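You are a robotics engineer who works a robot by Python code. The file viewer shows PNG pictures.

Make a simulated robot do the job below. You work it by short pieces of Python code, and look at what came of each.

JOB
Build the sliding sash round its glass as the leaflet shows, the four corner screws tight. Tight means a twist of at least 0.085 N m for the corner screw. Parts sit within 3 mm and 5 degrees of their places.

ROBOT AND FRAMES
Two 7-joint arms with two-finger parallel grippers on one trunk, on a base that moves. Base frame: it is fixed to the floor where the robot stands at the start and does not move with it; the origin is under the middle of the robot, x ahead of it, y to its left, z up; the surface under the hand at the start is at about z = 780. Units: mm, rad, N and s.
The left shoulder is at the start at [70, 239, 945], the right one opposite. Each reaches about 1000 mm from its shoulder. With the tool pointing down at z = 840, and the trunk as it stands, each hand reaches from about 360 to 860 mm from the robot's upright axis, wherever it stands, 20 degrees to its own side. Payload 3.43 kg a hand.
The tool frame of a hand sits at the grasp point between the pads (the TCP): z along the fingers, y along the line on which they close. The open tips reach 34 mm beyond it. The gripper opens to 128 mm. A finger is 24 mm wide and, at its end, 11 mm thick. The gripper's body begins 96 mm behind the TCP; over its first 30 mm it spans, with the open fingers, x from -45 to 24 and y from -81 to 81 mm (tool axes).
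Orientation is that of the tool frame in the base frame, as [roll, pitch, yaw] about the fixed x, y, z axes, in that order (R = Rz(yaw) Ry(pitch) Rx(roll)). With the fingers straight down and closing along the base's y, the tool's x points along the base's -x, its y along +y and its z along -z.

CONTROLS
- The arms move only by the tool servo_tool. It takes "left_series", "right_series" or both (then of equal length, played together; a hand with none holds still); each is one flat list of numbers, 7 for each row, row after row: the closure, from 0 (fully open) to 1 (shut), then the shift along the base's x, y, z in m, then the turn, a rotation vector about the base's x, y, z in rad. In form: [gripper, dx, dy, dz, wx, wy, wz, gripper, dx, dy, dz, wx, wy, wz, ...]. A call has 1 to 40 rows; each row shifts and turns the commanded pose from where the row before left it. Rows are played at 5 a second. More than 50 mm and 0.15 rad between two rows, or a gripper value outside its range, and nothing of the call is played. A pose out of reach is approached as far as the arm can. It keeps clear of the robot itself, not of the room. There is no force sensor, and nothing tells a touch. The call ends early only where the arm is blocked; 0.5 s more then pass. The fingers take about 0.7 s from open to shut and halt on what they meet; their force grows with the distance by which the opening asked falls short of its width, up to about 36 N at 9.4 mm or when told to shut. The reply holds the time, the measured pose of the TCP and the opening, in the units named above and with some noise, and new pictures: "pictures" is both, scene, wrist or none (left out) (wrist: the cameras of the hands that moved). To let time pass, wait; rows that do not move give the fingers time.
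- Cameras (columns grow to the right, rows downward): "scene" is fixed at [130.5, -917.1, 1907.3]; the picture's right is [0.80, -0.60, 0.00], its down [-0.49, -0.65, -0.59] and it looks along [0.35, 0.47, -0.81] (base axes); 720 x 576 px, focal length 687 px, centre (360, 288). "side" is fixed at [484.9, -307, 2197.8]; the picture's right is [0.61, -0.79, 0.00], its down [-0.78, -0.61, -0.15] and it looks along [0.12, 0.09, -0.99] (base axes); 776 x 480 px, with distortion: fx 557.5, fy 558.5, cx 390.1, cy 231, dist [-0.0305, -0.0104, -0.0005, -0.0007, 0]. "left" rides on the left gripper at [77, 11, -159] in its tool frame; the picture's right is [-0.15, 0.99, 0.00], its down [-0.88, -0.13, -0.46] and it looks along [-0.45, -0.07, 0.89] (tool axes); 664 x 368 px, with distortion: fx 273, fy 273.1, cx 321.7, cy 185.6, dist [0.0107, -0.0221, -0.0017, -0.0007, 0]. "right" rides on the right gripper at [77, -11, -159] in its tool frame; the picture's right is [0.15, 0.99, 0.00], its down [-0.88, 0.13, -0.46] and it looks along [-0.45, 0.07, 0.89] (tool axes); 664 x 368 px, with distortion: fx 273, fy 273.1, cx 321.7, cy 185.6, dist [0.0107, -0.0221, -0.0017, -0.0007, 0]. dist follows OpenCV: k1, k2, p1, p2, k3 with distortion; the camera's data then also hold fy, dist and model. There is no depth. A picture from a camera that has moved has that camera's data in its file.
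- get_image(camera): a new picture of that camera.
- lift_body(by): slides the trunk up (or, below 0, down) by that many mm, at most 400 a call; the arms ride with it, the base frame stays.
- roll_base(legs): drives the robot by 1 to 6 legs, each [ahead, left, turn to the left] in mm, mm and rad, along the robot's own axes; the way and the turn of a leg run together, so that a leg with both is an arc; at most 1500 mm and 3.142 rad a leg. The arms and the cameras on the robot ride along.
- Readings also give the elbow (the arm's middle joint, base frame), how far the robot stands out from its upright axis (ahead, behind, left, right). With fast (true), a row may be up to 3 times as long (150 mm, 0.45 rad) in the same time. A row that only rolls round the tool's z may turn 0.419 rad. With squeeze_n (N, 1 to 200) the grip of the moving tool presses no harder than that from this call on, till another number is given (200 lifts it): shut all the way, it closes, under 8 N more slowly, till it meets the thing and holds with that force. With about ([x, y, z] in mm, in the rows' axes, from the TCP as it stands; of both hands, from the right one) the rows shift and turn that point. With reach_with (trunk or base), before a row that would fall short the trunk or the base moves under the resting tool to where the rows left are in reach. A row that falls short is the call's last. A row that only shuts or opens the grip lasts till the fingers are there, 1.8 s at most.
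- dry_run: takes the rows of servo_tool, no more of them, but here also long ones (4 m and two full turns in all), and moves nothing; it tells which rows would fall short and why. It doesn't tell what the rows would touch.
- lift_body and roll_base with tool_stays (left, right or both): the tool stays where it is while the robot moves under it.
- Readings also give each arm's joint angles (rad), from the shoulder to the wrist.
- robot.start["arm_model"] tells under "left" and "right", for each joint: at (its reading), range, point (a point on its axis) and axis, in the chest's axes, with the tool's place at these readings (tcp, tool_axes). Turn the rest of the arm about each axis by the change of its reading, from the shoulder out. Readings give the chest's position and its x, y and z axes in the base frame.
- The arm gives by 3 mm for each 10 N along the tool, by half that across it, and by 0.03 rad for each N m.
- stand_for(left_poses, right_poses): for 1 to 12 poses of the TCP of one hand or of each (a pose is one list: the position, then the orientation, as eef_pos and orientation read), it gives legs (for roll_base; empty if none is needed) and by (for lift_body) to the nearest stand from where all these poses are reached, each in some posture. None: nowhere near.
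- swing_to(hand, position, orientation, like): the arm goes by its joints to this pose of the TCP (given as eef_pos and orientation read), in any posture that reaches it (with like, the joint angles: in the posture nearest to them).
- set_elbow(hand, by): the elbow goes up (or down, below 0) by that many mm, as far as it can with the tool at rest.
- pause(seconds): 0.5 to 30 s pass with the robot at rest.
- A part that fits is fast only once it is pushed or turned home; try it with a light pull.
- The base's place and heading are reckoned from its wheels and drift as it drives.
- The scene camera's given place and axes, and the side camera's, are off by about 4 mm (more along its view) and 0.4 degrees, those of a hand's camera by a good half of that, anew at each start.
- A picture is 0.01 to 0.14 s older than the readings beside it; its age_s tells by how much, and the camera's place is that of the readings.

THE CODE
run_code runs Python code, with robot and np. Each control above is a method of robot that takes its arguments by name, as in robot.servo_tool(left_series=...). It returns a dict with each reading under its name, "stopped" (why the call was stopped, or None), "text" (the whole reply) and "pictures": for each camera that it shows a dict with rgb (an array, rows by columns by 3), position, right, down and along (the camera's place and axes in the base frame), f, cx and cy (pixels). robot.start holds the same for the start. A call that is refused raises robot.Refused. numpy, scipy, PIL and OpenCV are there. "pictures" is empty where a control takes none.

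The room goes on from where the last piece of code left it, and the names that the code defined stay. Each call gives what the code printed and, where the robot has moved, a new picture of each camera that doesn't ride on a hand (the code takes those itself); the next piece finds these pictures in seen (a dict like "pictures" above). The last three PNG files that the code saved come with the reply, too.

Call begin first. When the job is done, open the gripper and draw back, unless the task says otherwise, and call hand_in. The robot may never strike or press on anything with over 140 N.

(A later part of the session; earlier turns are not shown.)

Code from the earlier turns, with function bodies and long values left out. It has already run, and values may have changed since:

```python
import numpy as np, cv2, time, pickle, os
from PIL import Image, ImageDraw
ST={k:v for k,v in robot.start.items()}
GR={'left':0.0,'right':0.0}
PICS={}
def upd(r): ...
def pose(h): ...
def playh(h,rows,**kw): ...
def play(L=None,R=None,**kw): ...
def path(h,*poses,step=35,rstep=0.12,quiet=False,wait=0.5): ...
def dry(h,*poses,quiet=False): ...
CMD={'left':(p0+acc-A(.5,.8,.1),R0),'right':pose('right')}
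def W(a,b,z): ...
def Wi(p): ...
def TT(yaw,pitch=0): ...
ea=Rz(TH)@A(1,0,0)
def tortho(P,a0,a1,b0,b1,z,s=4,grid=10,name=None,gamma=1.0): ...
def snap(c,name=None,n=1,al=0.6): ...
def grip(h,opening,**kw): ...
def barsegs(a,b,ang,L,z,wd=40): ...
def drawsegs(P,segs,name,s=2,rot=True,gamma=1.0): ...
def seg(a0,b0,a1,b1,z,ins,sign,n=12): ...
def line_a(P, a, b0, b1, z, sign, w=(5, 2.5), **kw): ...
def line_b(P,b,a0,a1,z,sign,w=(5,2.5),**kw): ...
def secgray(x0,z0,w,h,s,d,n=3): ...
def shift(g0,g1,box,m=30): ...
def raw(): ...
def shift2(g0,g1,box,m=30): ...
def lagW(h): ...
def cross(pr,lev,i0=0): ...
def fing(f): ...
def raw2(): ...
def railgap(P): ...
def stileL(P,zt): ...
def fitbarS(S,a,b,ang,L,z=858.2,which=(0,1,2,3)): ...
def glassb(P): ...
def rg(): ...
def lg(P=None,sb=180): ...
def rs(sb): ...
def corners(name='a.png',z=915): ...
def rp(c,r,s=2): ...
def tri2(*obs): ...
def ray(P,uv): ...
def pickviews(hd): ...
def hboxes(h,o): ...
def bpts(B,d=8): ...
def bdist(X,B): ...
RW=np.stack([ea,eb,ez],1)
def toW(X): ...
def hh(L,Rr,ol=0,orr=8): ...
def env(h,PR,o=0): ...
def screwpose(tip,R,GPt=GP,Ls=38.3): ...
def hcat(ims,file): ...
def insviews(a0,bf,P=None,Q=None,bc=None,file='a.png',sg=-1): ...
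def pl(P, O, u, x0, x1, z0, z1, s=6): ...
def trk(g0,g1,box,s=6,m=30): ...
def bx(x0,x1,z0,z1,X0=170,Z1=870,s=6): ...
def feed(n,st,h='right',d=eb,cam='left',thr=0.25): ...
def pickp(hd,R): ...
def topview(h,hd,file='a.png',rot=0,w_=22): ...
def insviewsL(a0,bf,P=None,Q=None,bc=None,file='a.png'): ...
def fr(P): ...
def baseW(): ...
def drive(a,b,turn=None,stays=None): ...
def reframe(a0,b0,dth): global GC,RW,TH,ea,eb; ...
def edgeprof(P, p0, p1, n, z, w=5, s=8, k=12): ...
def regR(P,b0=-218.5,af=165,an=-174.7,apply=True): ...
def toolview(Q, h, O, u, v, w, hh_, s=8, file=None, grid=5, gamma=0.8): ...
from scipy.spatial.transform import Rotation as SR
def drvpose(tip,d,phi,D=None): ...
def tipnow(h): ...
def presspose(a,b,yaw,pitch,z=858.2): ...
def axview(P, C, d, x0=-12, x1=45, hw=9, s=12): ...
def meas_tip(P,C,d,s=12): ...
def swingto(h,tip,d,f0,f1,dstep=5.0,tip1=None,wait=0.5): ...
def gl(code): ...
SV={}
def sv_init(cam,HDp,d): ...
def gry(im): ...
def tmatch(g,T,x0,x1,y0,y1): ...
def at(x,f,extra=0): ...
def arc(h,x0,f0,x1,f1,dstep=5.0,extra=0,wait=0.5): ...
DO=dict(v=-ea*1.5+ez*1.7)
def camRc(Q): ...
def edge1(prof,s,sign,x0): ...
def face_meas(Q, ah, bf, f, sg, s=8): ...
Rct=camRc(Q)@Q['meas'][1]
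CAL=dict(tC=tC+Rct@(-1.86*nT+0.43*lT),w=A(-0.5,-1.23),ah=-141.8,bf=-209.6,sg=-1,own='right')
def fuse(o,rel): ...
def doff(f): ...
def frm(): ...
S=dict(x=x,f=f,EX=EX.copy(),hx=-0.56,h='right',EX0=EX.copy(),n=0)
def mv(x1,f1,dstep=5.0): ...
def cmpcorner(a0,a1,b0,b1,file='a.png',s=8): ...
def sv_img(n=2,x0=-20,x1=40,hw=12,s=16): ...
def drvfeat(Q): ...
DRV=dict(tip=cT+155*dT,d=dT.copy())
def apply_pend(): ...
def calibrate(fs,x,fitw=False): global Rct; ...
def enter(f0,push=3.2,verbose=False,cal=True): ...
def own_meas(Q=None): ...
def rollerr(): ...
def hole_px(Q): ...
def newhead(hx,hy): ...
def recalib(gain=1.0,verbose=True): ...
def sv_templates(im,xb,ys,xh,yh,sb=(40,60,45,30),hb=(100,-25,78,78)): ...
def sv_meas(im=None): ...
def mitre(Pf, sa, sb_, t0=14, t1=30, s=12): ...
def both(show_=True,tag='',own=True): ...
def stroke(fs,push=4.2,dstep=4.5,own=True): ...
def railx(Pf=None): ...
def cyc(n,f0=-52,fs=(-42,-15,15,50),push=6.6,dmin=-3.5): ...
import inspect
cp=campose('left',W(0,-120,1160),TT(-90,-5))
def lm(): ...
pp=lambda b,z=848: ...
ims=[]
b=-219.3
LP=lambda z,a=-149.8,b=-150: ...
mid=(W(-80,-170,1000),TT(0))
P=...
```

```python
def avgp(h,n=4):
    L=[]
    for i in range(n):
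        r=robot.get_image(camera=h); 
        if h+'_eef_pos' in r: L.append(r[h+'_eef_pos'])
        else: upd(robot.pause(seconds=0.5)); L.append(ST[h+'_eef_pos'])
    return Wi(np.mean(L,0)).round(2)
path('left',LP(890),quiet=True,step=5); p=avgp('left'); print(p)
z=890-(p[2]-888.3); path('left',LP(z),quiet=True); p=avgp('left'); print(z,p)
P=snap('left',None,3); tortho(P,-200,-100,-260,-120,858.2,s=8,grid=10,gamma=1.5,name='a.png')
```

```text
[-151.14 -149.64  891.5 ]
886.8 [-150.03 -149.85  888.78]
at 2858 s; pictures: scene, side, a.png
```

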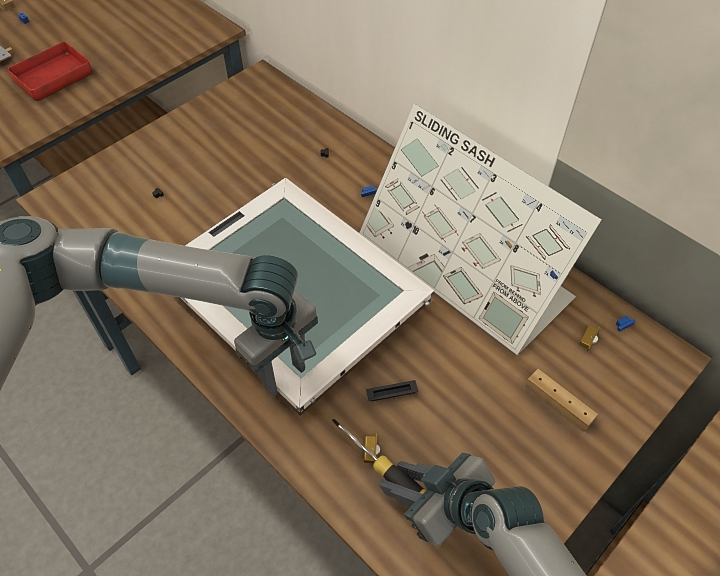

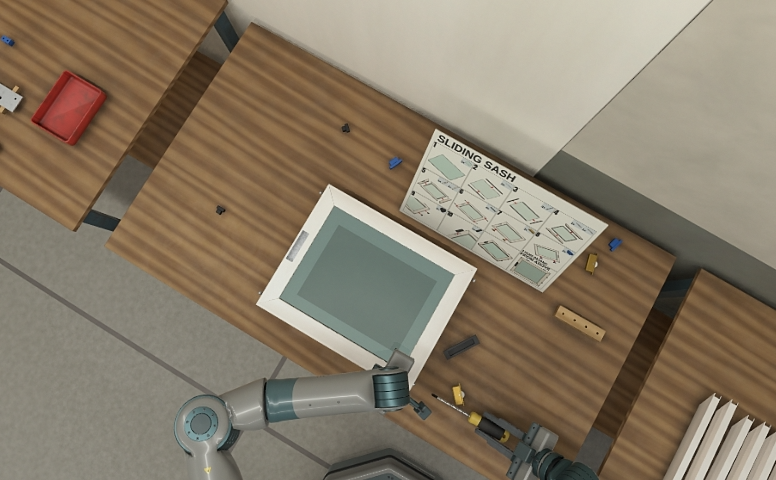

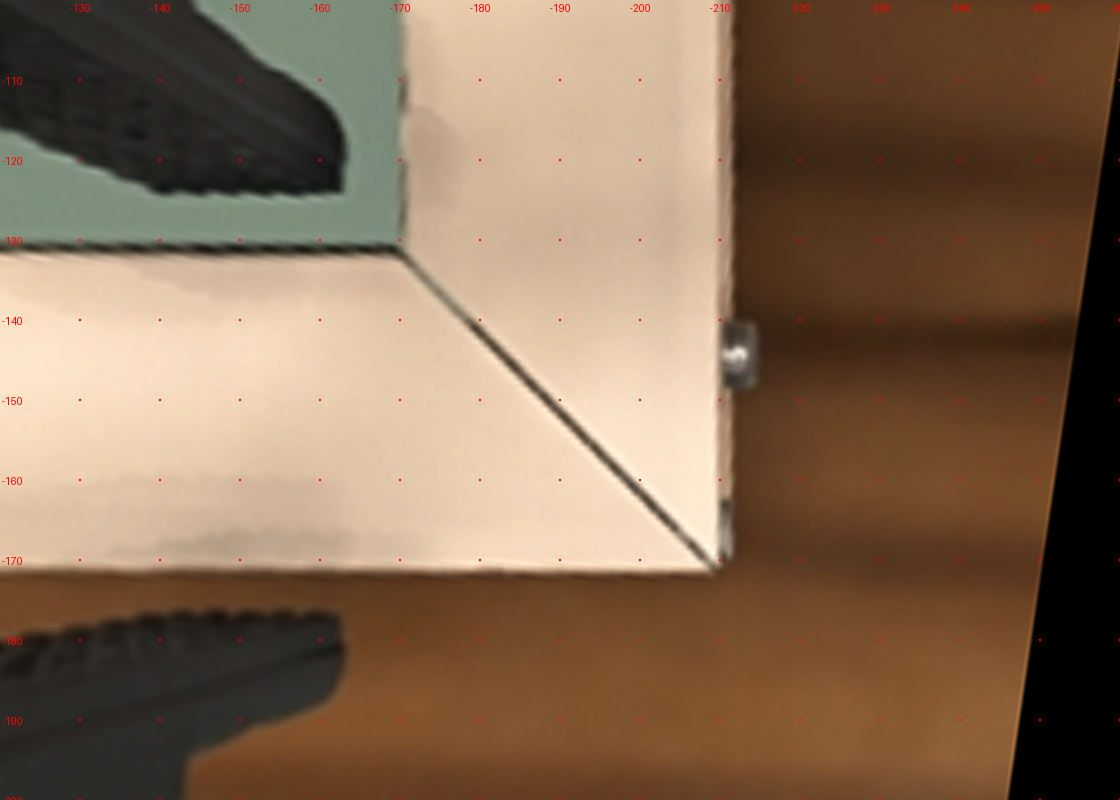

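```python
path('left',LP(886.3),quiet=True); print(avgp('left'))
ims=[]
for o in (42,37,28):
    grip('left',o); P=snap('left',None,2); print(Wi(pose('left')[0]).round(1),mitre(P,-1,-1))
    ims.append(tortho(P,-190,-110,-225,-145,858.2,s=6,grid=10,gamma=1.5))
hcat(ims,'a.png')
```

```text
[-149.75 -149.99  888.6 ]
left opening 42.5
[-149.4 -148.4  888.2] 0.24
left opening 39.7
[-149.4 -148.4  888.2] 0.08
left opening 39.3
[-149.3 -148.4  888.2] 0.06
at 2866 s; pictures: scene, side, a.png
```

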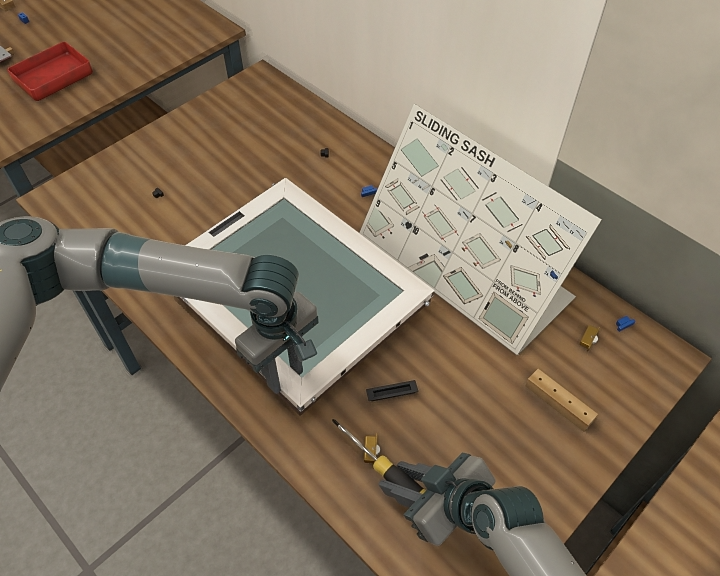

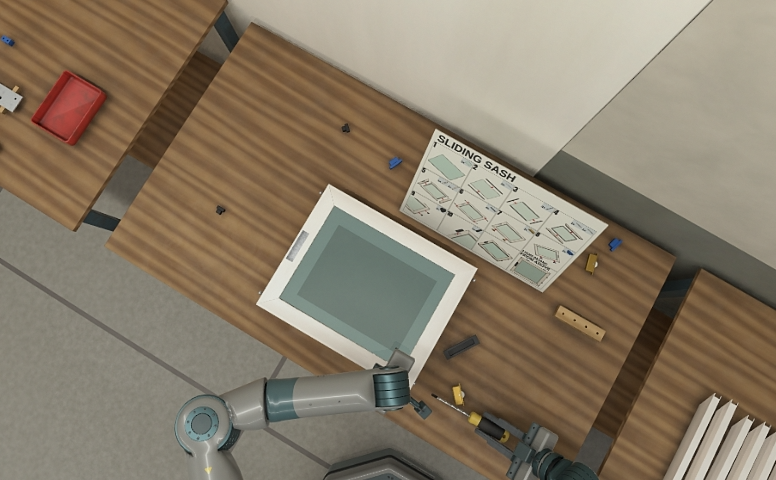

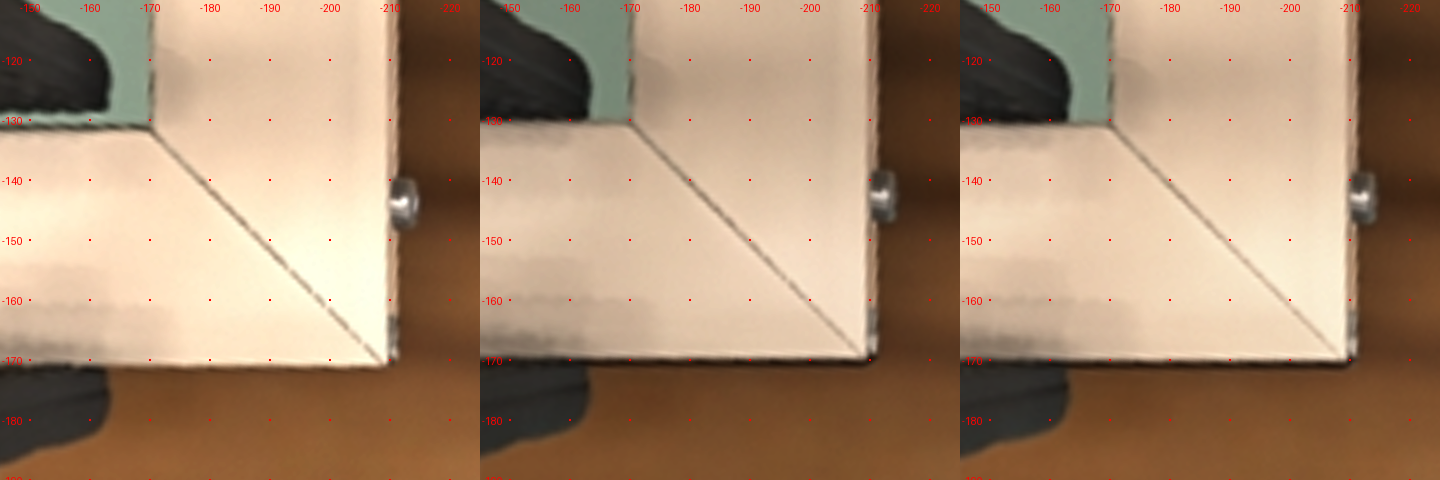

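```python
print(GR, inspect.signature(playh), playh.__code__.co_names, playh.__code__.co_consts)
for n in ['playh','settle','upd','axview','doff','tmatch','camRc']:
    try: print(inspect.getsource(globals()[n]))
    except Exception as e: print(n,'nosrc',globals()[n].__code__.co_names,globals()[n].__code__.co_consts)
print(CAL,DO)
LH=dict(P0=(CMD['left'][0].copy(),CMD['left'][1].copy()),F=0)
HD=SV['HD'].copy(); print(Wi(HD))
sv_init('left',HD,SV['d']); 
path('right',at(12,0,S['EX']),quiet=True); S['x']=12; S['f']=0
mv(2,0)
im=sv_img(3); Image.fromarray(im).save('a.png'); print(RW.T@SV['v'])
Q=snap('right',None,2); print(own_meas(Q),hole_px(Q)); Image.fromarray(Q['rgb'][60:260,180:460]).resize((1120,800),Image.BICUBIC).save('b.png')
```

```text
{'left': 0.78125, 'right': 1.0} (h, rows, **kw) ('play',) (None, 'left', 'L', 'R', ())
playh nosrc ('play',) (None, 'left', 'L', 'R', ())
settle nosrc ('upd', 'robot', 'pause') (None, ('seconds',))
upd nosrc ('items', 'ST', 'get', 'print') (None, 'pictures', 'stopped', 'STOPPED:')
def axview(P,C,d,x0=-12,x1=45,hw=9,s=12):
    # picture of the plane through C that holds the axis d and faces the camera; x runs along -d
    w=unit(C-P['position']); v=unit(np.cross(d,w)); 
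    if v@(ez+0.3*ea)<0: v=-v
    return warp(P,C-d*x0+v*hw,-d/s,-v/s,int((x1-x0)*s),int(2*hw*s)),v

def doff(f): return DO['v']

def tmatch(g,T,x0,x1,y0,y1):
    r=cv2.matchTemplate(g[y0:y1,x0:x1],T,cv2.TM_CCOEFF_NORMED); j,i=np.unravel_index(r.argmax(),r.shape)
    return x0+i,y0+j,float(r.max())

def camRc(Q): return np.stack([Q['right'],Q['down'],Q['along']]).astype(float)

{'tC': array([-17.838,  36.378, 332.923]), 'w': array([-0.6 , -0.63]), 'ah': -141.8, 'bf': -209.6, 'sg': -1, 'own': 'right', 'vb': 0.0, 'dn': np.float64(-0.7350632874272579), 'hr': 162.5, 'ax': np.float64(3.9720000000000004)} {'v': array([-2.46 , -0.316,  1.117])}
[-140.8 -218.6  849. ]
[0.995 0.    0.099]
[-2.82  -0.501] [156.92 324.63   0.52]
at 2870 s; pictures: scene, side, a.png, b.png
```

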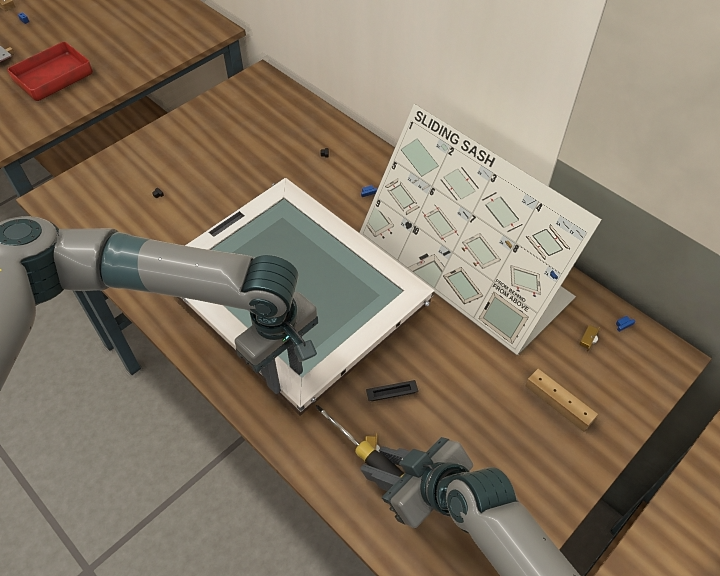

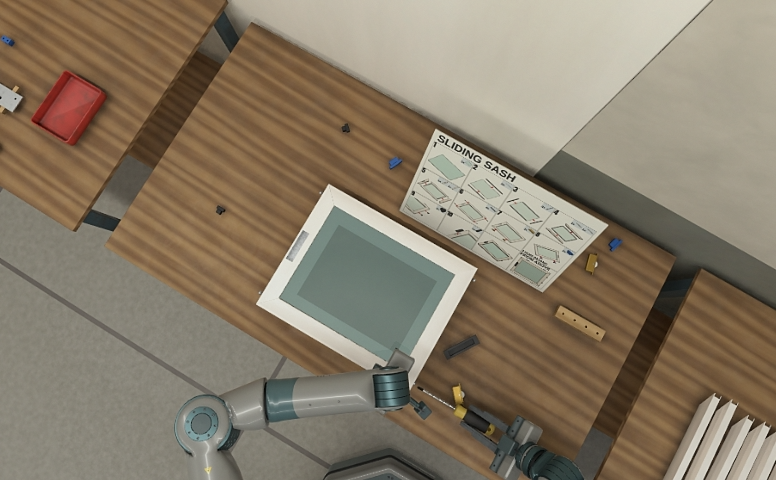

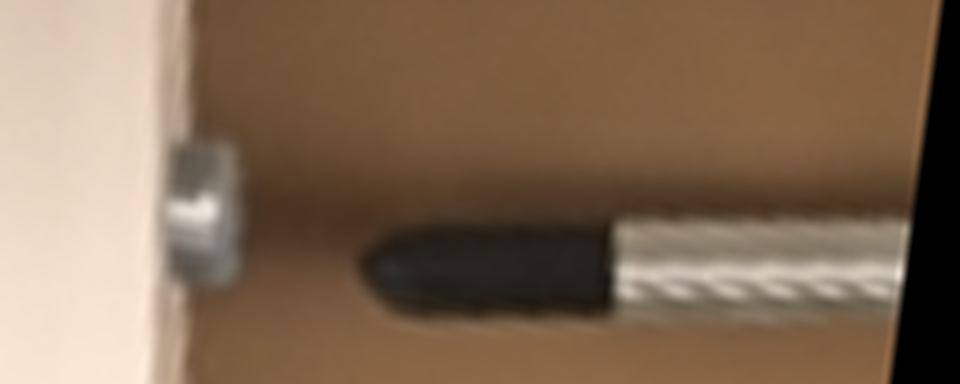

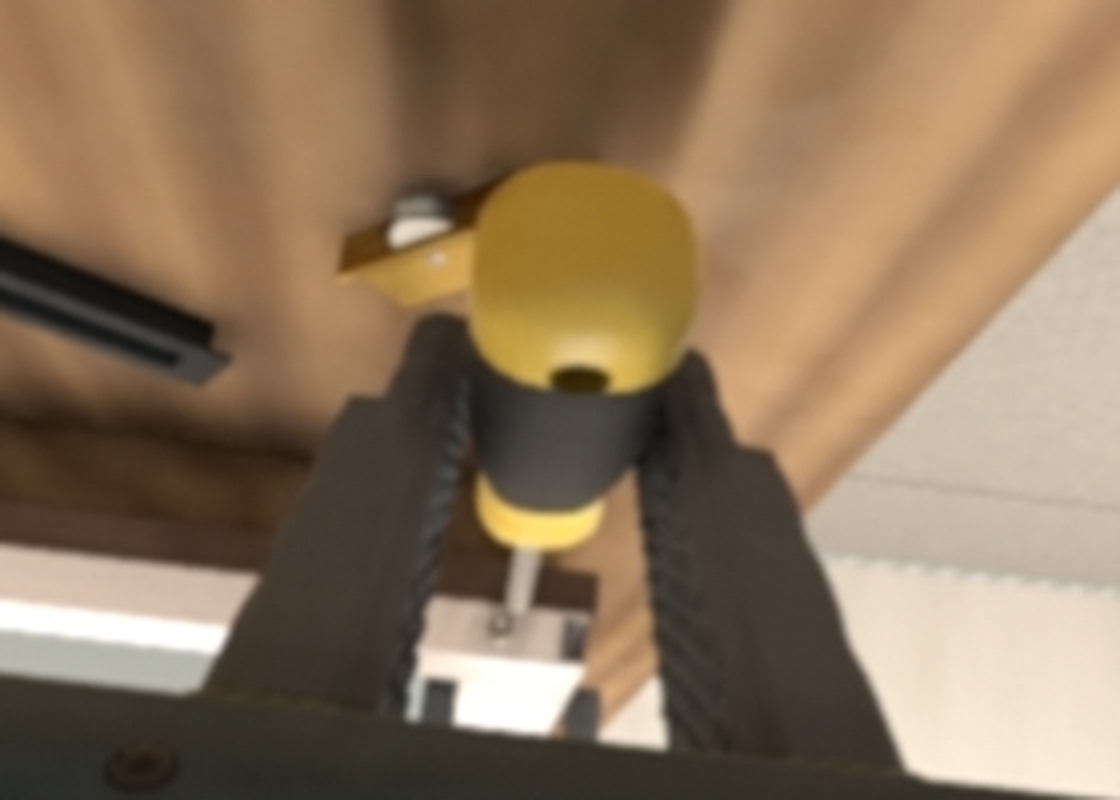

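```python
import dis
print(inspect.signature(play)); 
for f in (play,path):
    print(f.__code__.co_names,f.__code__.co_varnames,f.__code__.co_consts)
dis.dis(play)
```

```text
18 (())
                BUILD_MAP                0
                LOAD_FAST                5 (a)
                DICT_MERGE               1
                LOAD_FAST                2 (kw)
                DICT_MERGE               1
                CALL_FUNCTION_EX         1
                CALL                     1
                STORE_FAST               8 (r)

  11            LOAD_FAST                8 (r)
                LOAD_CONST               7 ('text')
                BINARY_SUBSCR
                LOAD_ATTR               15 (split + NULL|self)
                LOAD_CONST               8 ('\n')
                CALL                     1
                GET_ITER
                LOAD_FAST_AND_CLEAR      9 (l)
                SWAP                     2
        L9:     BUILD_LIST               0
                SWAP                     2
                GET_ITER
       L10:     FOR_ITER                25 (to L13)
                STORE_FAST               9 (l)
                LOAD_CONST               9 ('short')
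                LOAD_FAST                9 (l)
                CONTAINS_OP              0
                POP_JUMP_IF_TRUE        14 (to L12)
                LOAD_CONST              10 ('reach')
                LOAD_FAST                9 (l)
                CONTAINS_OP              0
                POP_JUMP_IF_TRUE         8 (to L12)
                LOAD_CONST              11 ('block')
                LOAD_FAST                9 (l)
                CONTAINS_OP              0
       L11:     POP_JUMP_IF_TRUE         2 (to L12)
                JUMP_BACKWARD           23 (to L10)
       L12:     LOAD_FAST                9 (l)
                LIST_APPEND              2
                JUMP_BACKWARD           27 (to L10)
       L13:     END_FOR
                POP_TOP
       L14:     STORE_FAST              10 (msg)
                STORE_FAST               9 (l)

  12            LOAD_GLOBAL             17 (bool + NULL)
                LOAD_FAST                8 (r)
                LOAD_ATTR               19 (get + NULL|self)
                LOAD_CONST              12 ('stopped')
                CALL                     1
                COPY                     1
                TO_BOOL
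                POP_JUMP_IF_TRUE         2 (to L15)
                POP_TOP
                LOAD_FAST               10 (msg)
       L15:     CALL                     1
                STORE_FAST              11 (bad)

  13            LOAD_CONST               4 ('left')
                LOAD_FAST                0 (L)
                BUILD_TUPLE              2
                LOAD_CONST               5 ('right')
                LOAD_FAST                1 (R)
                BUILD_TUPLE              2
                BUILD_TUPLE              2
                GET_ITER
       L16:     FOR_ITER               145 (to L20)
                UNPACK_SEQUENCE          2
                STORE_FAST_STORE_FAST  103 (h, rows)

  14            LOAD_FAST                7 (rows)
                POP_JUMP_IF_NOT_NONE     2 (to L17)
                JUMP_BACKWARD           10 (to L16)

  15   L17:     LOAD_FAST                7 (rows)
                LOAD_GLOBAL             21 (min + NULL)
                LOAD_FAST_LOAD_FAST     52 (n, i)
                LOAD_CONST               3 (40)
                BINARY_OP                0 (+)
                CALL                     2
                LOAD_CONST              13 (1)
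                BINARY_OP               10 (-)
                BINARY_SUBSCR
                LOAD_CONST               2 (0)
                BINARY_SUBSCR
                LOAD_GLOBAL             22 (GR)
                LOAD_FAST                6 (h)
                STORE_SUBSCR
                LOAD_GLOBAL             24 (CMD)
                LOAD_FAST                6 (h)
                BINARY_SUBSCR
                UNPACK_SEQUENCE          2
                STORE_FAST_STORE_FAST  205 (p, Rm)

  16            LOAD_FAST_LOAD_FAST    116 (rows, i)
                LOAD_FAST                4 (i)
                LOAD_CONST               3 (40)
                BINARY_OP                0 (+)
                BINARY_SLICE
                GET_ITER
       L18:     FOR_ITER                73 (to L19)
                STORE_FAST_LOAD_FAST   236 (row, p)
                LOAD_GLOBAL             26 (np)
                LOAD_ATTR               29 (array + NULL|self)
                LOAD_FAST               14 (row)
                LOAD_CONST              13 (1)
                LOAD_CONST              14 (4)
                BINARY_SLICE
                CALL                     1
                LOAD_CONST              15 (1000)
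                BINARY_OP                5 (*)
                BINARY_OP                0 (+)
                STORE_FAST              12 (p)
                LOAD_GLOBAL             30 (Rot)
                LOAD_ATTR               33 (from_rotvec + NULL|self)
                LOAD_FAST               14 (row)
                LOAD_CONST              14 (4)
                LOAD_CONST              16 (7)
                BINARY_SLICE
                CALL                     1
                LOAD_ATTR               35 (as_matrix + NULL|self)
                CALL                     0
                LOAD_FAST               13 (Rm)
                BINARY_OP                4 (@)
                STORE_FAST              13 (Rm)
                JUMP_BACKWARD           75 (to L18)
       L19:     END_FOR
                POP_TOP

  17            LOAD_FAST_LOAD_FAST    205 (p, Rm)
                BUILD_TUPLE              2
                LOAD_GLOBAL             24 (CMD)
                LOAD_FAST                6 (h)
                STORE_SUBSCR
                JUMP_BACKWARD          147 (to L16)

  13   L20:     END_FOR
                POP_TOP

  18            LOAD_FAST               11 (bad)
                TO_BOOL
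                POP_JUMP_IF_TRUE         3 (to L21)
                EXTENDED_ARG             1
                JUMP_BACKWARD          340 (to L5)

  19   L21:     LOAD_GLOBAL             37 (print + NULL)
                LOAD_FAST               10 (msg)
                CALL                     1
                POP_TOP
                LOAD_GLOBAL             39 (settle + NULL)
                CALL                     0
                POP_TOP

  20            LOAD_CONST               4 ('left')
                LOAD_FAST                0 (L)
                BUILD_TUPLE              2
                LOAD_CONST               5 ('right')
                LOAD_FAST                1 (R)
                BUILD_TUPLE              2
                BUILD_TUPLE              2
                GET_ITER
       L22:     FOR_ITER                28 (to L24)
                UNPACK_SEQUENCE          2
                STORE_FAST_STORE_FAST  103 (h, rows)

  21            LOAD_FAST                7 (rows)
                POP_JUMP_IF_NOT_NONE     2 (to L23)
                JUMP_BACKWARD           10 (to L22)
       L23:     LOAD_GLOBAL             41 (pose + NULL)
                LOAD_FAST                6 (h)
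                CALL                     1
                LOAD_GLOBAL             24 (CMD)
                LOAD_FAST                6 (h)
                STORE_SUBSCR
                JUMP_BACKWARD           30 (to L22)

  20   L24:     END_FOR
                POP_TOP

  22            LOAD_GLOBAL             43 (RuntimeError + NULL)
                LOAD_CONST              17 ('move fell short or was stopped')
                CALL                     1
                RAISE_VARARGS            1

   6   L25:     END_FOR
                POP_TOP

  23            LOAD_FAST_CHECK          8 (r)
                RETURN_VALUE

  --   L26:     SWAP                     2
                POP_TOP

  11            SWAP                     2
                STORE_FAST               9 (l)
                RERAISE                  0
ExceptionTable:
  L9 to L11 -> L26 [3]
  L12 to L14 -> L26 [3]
at 2870 s; pictures: none, as the robot has not moved
```

```python
sv_templates(im,613,270,243,213,hb=(90,-14,85,85)); print(sv_meas(im)); SV['rail']=None; SV['corner']=(-1,-1)
def rows_of(h,poses):
    p,R=CMD[h]; out=[]
    for q,Q in poses:
        out.append([GR[h],*((q-p)/1000),*SR.from_matrix(Q@R.T).as_rotvec()]); p,R=q,Q
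    return [[float(v) for v in r] for r in out]
def mv2(x1,f1,F1,dstep=5.0,wait=0.5):
    x0,f0,F0=S['x'],S['f'],LH['F']; h=S['h']; o='left' if h=='right' else 'right'
    n=max(1,int(np.ceil(max(abs(f1-f0)/dstep,abs(x1-x0)/1.5))))
    rr=rows_of(h,[at(x0+(x1-x0)*k/n,f0+(f1-f0)*k/n,S['EX']) for k in range(1,n+1)])
    if abs(F1-F0)>1e-6 or LH.get('dirty'):
        oo=rows_of(o,[(LH['P0'][0]-SV['d']*(F0+(F1-F0)*k/n)/6.7,LH['P0'][1]) for k in range(1,n+1)]); LH['dirty']=False
        play(**({'R':rr,'L':oo} if h=='right' else {'L':rr,'R':oo}))
    else: playh(h,rr)
    upd(robot.pause(seconds=wait)); S['x']=x1; S['f']=f1; LH['F']=F1
S['EX']=S['EX']+ea*2.8; mv(0,0); print(both())
L_=calibrate((50,0,-50),-1.0)
mv(-1.5,-50); print(both())
```

```text
(array([ 2.21, -4.25,  0.93]), array([-4.81, -1.31,  1.  ]))
 own [ 0.6 -0.4] v -0.2 depth 5.33 push 0.5 head -4.81 mitre 0.45  q 0.99 0.99 [156.93 324.63]
(array([ 0.035, -0.482]), np.float64(5.33), np.float64(-4.81), np.float64(0.45))
50 own [-0.6  0.3] v -2.3 res -1.7
0 own [-2.1  0.2] v -1.6 res 0.4
-50 own [-1.3  0.7] v 1.0 res 2.3
cam [-2.54  0.69] [-0.02  0.02 -0.02]
cmd [-1.359  0.099 -2.155  0.718] [0.526 0.253] axial 0.5866666666666668
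 own [ 0.8 -0.7] v 0.8 depth 3.97 push 0.6 head -4.88 mitre 0.41  q 0.98 0.99 [156.8  323.41]
(array([ 0.814, -0.717]), np.float64(3.9699999999999998), np.float64(-4.88), np.float64(0.41))
at 2880 s; pictures: scene, side
```

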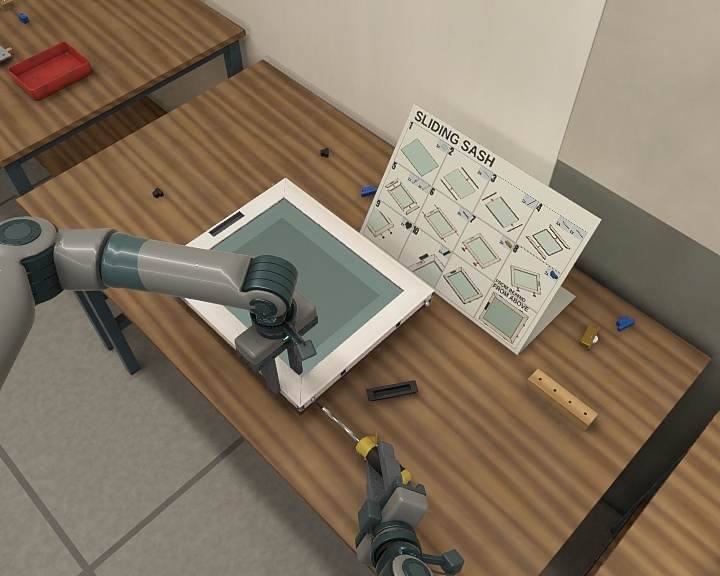

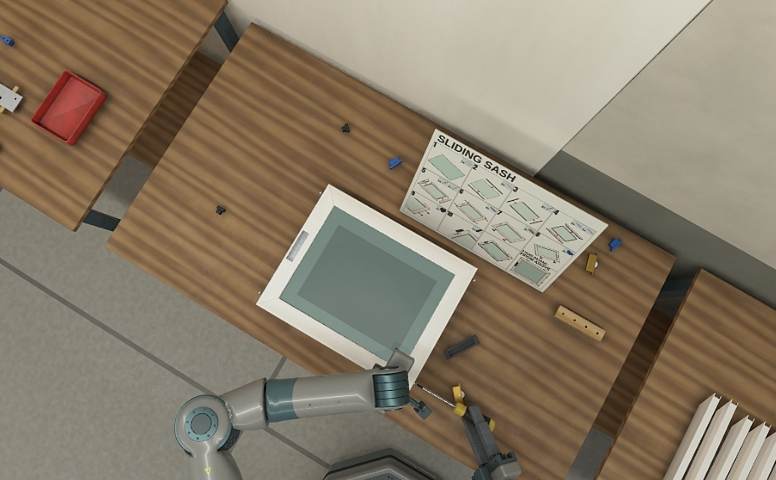

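```python
DRV['tip']=DRV['tip']-DRV['d']*0.5; CAL['tC']=CAL['tC']-Rct@DRV['d']*0.5; CAL['ax']+=0.5
S['hx']=-4.85
ok=enter(-52,verbose=True,cal=False); print(ok)
ims=[SV['last'][:, 100:800]]
def st(tag=''):
    e,dp,hx,mg=both(True,'%s f%d F%d lag %.2f L%.1f R%.1f'%(tag,S['f'],LH['F'],rollerr(),(pose('left')[0]-LH['P0'][0])@SV['d'],(pose('right')[0]-CMD['right'][0])@-SV['d']))
    return e,dp,hx,mg
if ok:
    st()
    mv2(S['hx']-3.6-10/4.3,-52,10); st(); ims.append(SV['last'][:,100:800])
Image.fromarray(np.vstack(ims)).save('a.png')
```

```text
aim own [ 0.1 -0.5] v 0.3 depth 1.09 push -0.4 head -4.88 mitre 0.39  q 0.99 0.99 [156.85 323.25]
16 in -52 (0) dn -0.7 own  v 0.3 depth -2.73 push 0.5 head -4.81 mitre 0.41  q 0.98 0.99 
True
 f-52 F0 lag -0.49 L2.0 R2.4 own [0.4 0.3] v 0.3 depth -2.73 push 0.5 head -4.81 mitre 0.41  q 0.98 0.99 [156.9  323.32]
 f-52 F10 lag -0.46 L2.0 R3.4 own [ 1.1 -0.3] v 0.4 depth -3.73 push 2.2 head -4.81 mitre 0.21  q 0.97 0.98 [156.34 323.39]
at 2885 s; pictures: scene, side, a.png
```

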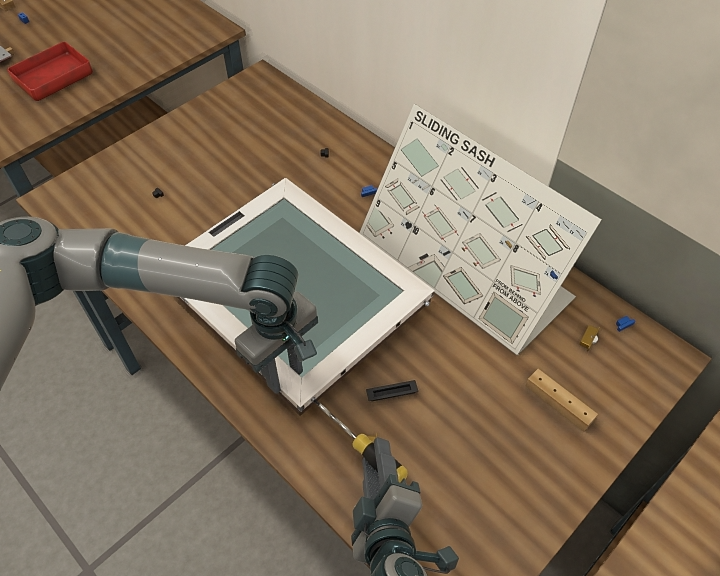

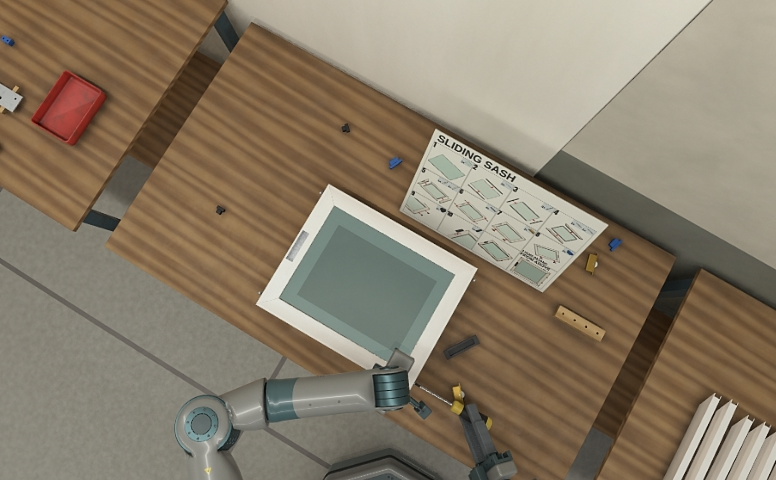

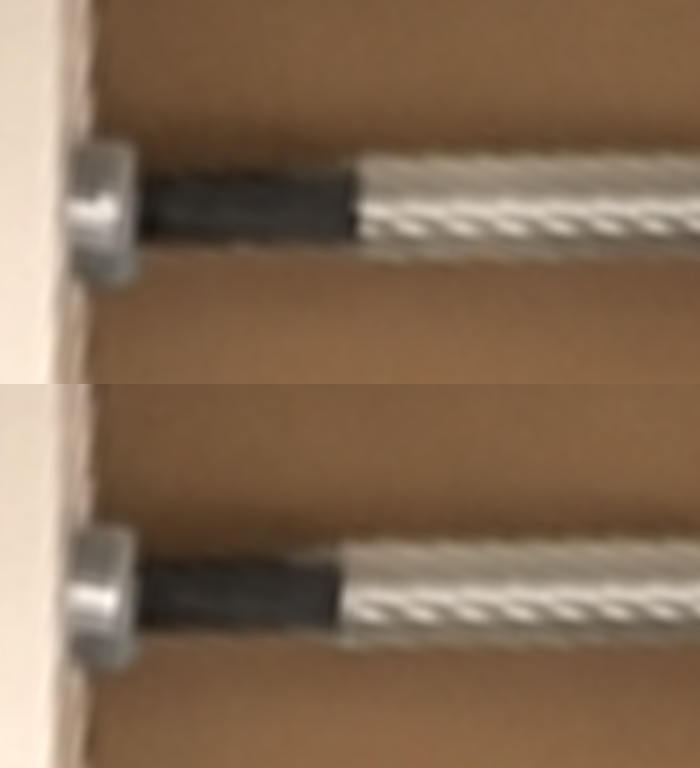

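```python
def turn(fs,F,D0=-3.7,lim=-3.0):
    for f in fs:
        mv2(S['hx']+D0-F/4.3,f,F,dstep=4.5); e,dp,hx,mg=st()
        if dp>lim: print('tip rises'); return False
    return True
turn(range(-42,51,10),10)
Image.fromarray(SV['last']).save('a.png')
```

```text
f-42 F10 lag -0.44 L2.0 R3.8 own [ 1.1 -0.6] v 0.4 depth -3.73 push 2.3 head -4.81 mitre 0.17  q 0.97 0.98 [155.97 324.33]
 f-32 F10 lag -0.17 L1.9 R4.2 own [ 1.  -1.1] v 0.7 depth -3.66 push 2.3 head -4.88 mitre 0.17  q 0.97 0.95 [155.93 323.37]
 f-22 F10 lag -0.46 L1.9 R2.8 own [ 0.8 -1.5] v 0.1 depth -3.85 push 2.1 head -4.88 mitre 0.13  q 0.97 0.99 [155.63 324.59]
 f-12 F10 lag -0.49 L1.8 R3.6 own [ 0.6 -1.2] v 0.6 depth -3.73 push 2.1 head -5.00 mitre 0.09  q 0.98 0.96 [155.81 324.76]
 f-2 F10 lag -0.16 L1.7 R3.7 own [ 0.4 -1. ] v 0.1 depth -3.79 push 2.0 head -5.00 mitre 0.05  q 0.98 0.98 [155.89 324.78]
 f8 F10 lag -0.28 L1.7 R3.6 own [ 0.6 -0.8] v 0.2 depth -3.60 push 2.0 head -5.19 mitre 0.01  q 0.98 0.97 [155.95 324.78]
 f18 F10 lag -0.26 L1.7 R2.8 own [ 0.5 -0.9] v -0.2 depth -3.79 push 2.0 head -5.06 mitre 0.01  q 0.99 0.95 [156.25 325.02]
 f28 F10 lag -0.34 L1.7 R2.1 own [ 0.6 -0.5] v 0.1 depth -3.66 push 1.9 head -5.25 mitre 0.01  q 0.97 0.98 [156.43 325.01]
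 f38 F10 lag -0.23 L1.7 R2.9 own [ 0.8 -0.2] v 0.1 depth -3.79 push 1.9 head -5.19 mitre -0.0  q 0.96 0.95 [156.63 325.72]
 f48 F10 lag -0.68 L1.6 R2.4 own [ 0.8 -0.3] v 0.1 depth -3.79 push 1.8 head -5.25 mitre 0.03  q 0.98 0.98 [156.59 326.11]
at 2901 s; pictures: scene, side, a.png
```

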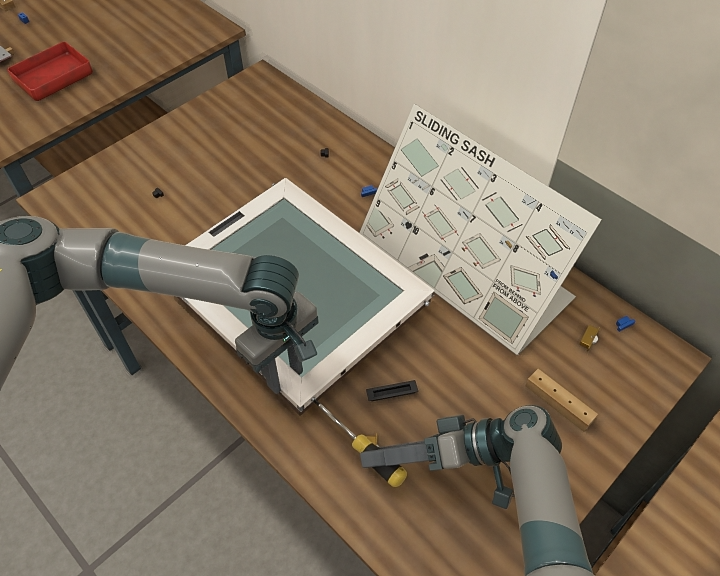

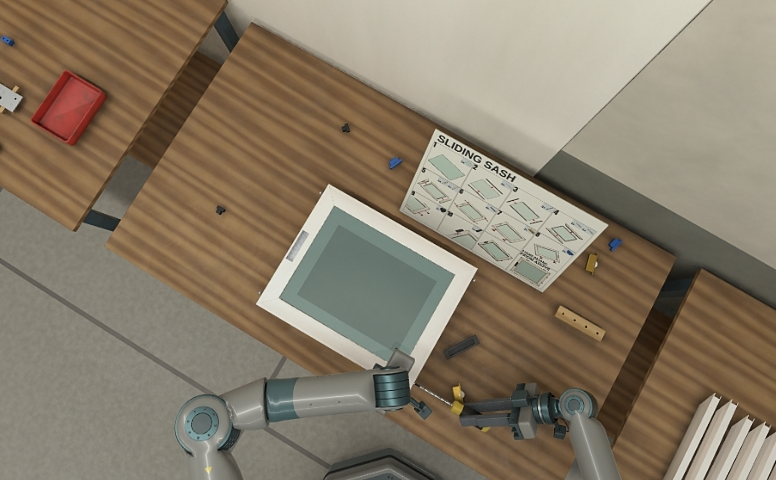

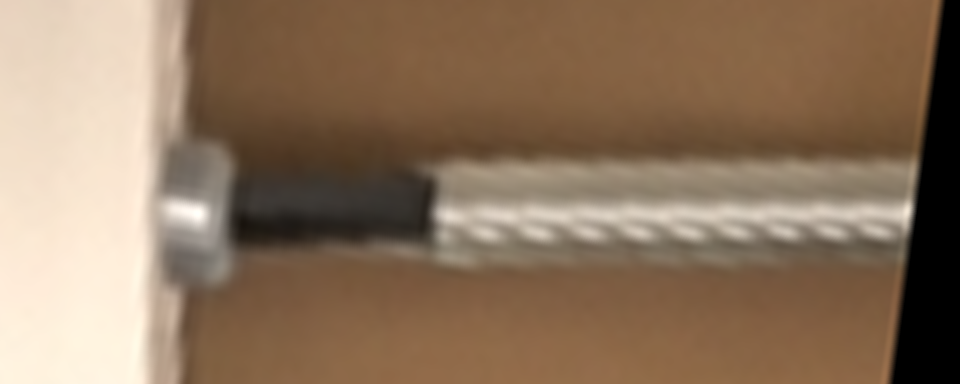

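```python
mv2(S['hx']-3.7-10/4.3,50,10); e,dp,hx,mg=st(); S['hx']=hx
def out_(tag='out'):
    mv2(S['hx']-2.5,S['f'],0); mv2(S['hx']+1.3,S['f'],0); return st(tag)
out_(); S['n']+=1
ok=enter(-52,verbose=True)
if ok: turn([-52,-42]+list(range(-32,49,10)),10)
Image.fromarray(SV['last']).save('a.png')
```

```text
f50 F10 lag -0.38 L1.6 R3.0 own [ 1.  -0.2] v 0.1 depth -3.79 push 1.8 head -5.25 mitre 0.04  q 0.97 0.99 [156.62 326.12]
out f50 F0 lag -0.46 L1.6 R1.0 own [-0.4 -0. ] v -0.9 depth 0.65 push -0.6 head -5.25 mitre 0.01  q 0.99 0.99 [156.53 326.01]
aim own [ 0.5 -1.2] v 0.1 depth 1.65 push 0.1 head -5.25 mitre 0.01  q 0.99 0.98 [156.17 323.08]
aim own [ 0.  -0.3] v -0.4 depth 1.02 push 0.0 head -5.25 mitre 0.01  q 0.98 0.98 [156.16 323.03]
17 in -52 (1) dn -1.1 own  v 0.1 depth -2.72 push 0.5 head -5.19 mitre 0.02  q 0.97 0.99 
 f-52 F10 lag -0.38 L1.8 R2.5 own [0.7 0.1] v 0.0 depth -3.73 push 2.2 head -5.31 mitre 0.03  q 0.97 0.98 [156.03 323.01]
 f-42 F10 lag -0.27 L1.7 R3.6 own [0.8 0.1] v 0.1 depth -3.73 push 2.2 head -5.31 mitre 0.02  q 0.98 0.98 [155.83 324.02]
 f-32 F10 lag -0.56 L1.7 R3.7 own [ 0.6 -0. ] v 0.4 depth -3.72 push 2.1 head -5.38 mitre 0.02  q 0.98 0.95 [155.74 323.09]
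 f-22 F10 lag -0.26 L1.7 R3.6 own [ 0.6 -0.4] v 0.1 depth -3.79 push 2.1 head -5.31 mitre 0.03  q 0.98 0.98 [155.42 324.18]
 f-12 F10 lag -0.61 L1.7 R3.1 own [ 0.5 -0.6] v 0.6 depth -3.60 push 2.1 head -5.50 mitre 0.02  q 0.98 0.97 [155.59 324.4 ]
 f-2 F10 lag -0.49 L1.7 R3.1 own [ 0.3 -0.7] v 0.1 depth -3.72 push 2.1 head -5.44 mitre 0.04  q 0.99 0.97 [155.64 324.36]
 f8 F10 lag -0.41 L1.6 R2.2 own [ 0.2 -0.4] v 0.4 depth -3.61 push 2.0 head -5.62 mitre 0.09  q 0.99 0.98 [155.62 324.59]
 f18 F10 lag -0.38 L1.6 R2.9 own [ 0.2 -0.3] v 0.1 depth -3.79 push 1.9 head -5.50 mitre 0.04  q 1.00 0.94 [155.65 324.91]
 f28 F10 lag -0.64 L1.6 R3.0 own [-0.2 -0.8] v 0.1 depth -3.67 push 1.9 head -5.62 mitre 0.05  q 0.99 0.97 [155.89 324.9 ]
 f38 F10 lag -0.68 L1.5 R3.2 own [ 0.1 -0.3] v 0.4 depth -3.79 push 1.9 head -5.56 mitre 0.16  q 0.97 0.95 [156.04 325.72]
 f48 F10 lag -0.49 L1.5 R3.6 own [ 0.6 -0.1] v 0.1 depth -3.66 push 1.9 head -5.69 mitre 0.06  q 0.99 0.97 [156.03 325.72]
at 2930 s; pictures: scene, side, a.png
```

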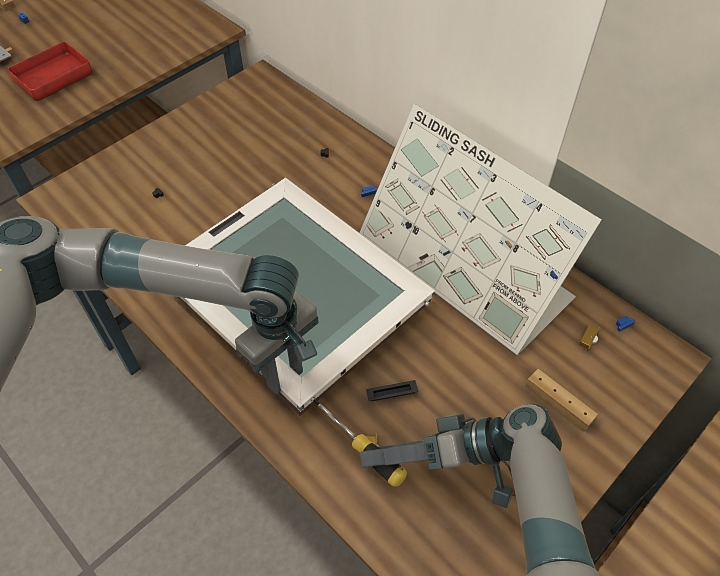

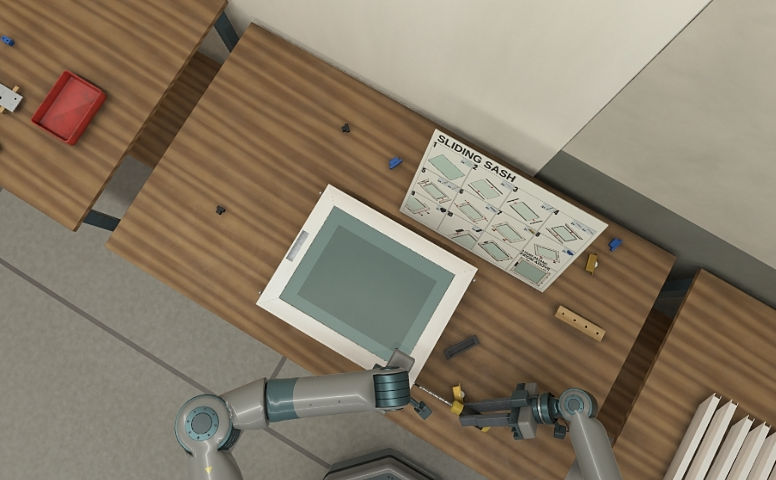

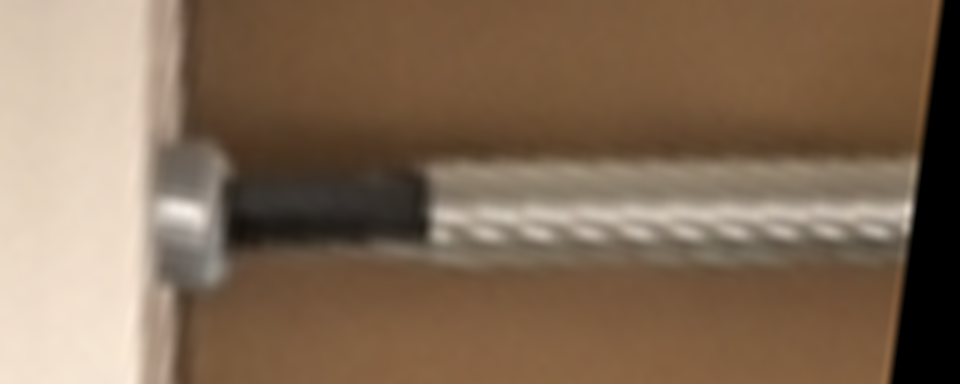

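```python
mv2(S['hx']-3.7-10/4.3,50,10); e,dp,hx,mg=st(); S['hx']=hx; out_(); S['n']+=1
Pn=snap('left',None,4); Pf=dict(SV['P']); Pf['rgb']=Pn['rgb']
hcat([tortho(P_,-180,-120,-220,-160,858.2,s=12,grid=10,gamma=1.5) for P_ in (SV['P'],Pf)],'a.png')
for P_ in (SV['P'],Pf):
    print(edgeprof(P_,(-125,-170),(-90,-170),(0,1),858.2,w=4)[:,1].mean().round(2),edgeprof(P_,(-60,-170),(0,-170),(0,1),858.2,w=4)[:,1].mean().round(2),edgeprof(P_,(60,-170),(100,-170),(0,1),858.2,w=4)[:,1].mean().round(2),edgeprof(P_,(-170,-170),(-170,-200),(-1,0),858.2,w=3)[:,0].mean().round(2), edgeprof(P_,(-85,-140),(0,-140),(0,-1),858.2,w=8)[:,1].mean().round(2))
hcat([Image.fromarray(P_['rgb']) for P_ in (SV['P'],Pf)],'b.png')
```

```text
f50 F10 lag -0.54 L1.5 R3.6 own [0.6 0. ] v 0.1 depth -3.79 push 1.8 head -5.62 mitre 0.12  q 0.98 0.96 [156.04 325.61]
out f50 F0 lag -0.47 L1.5 R1.6 own [-1.8  1.7] v -1.9 depth 2.02 push 0.8 head -5.56 mitre 0.04  q 0.97 0.97 [156.02 325.69]
-170.35 -170.11 -170.42 -170.04 -146.16
-169.78 -170.06 -170.86 -170.12 -146.51
at 2935 s; pictures: scene, side, a.png, b.png
```

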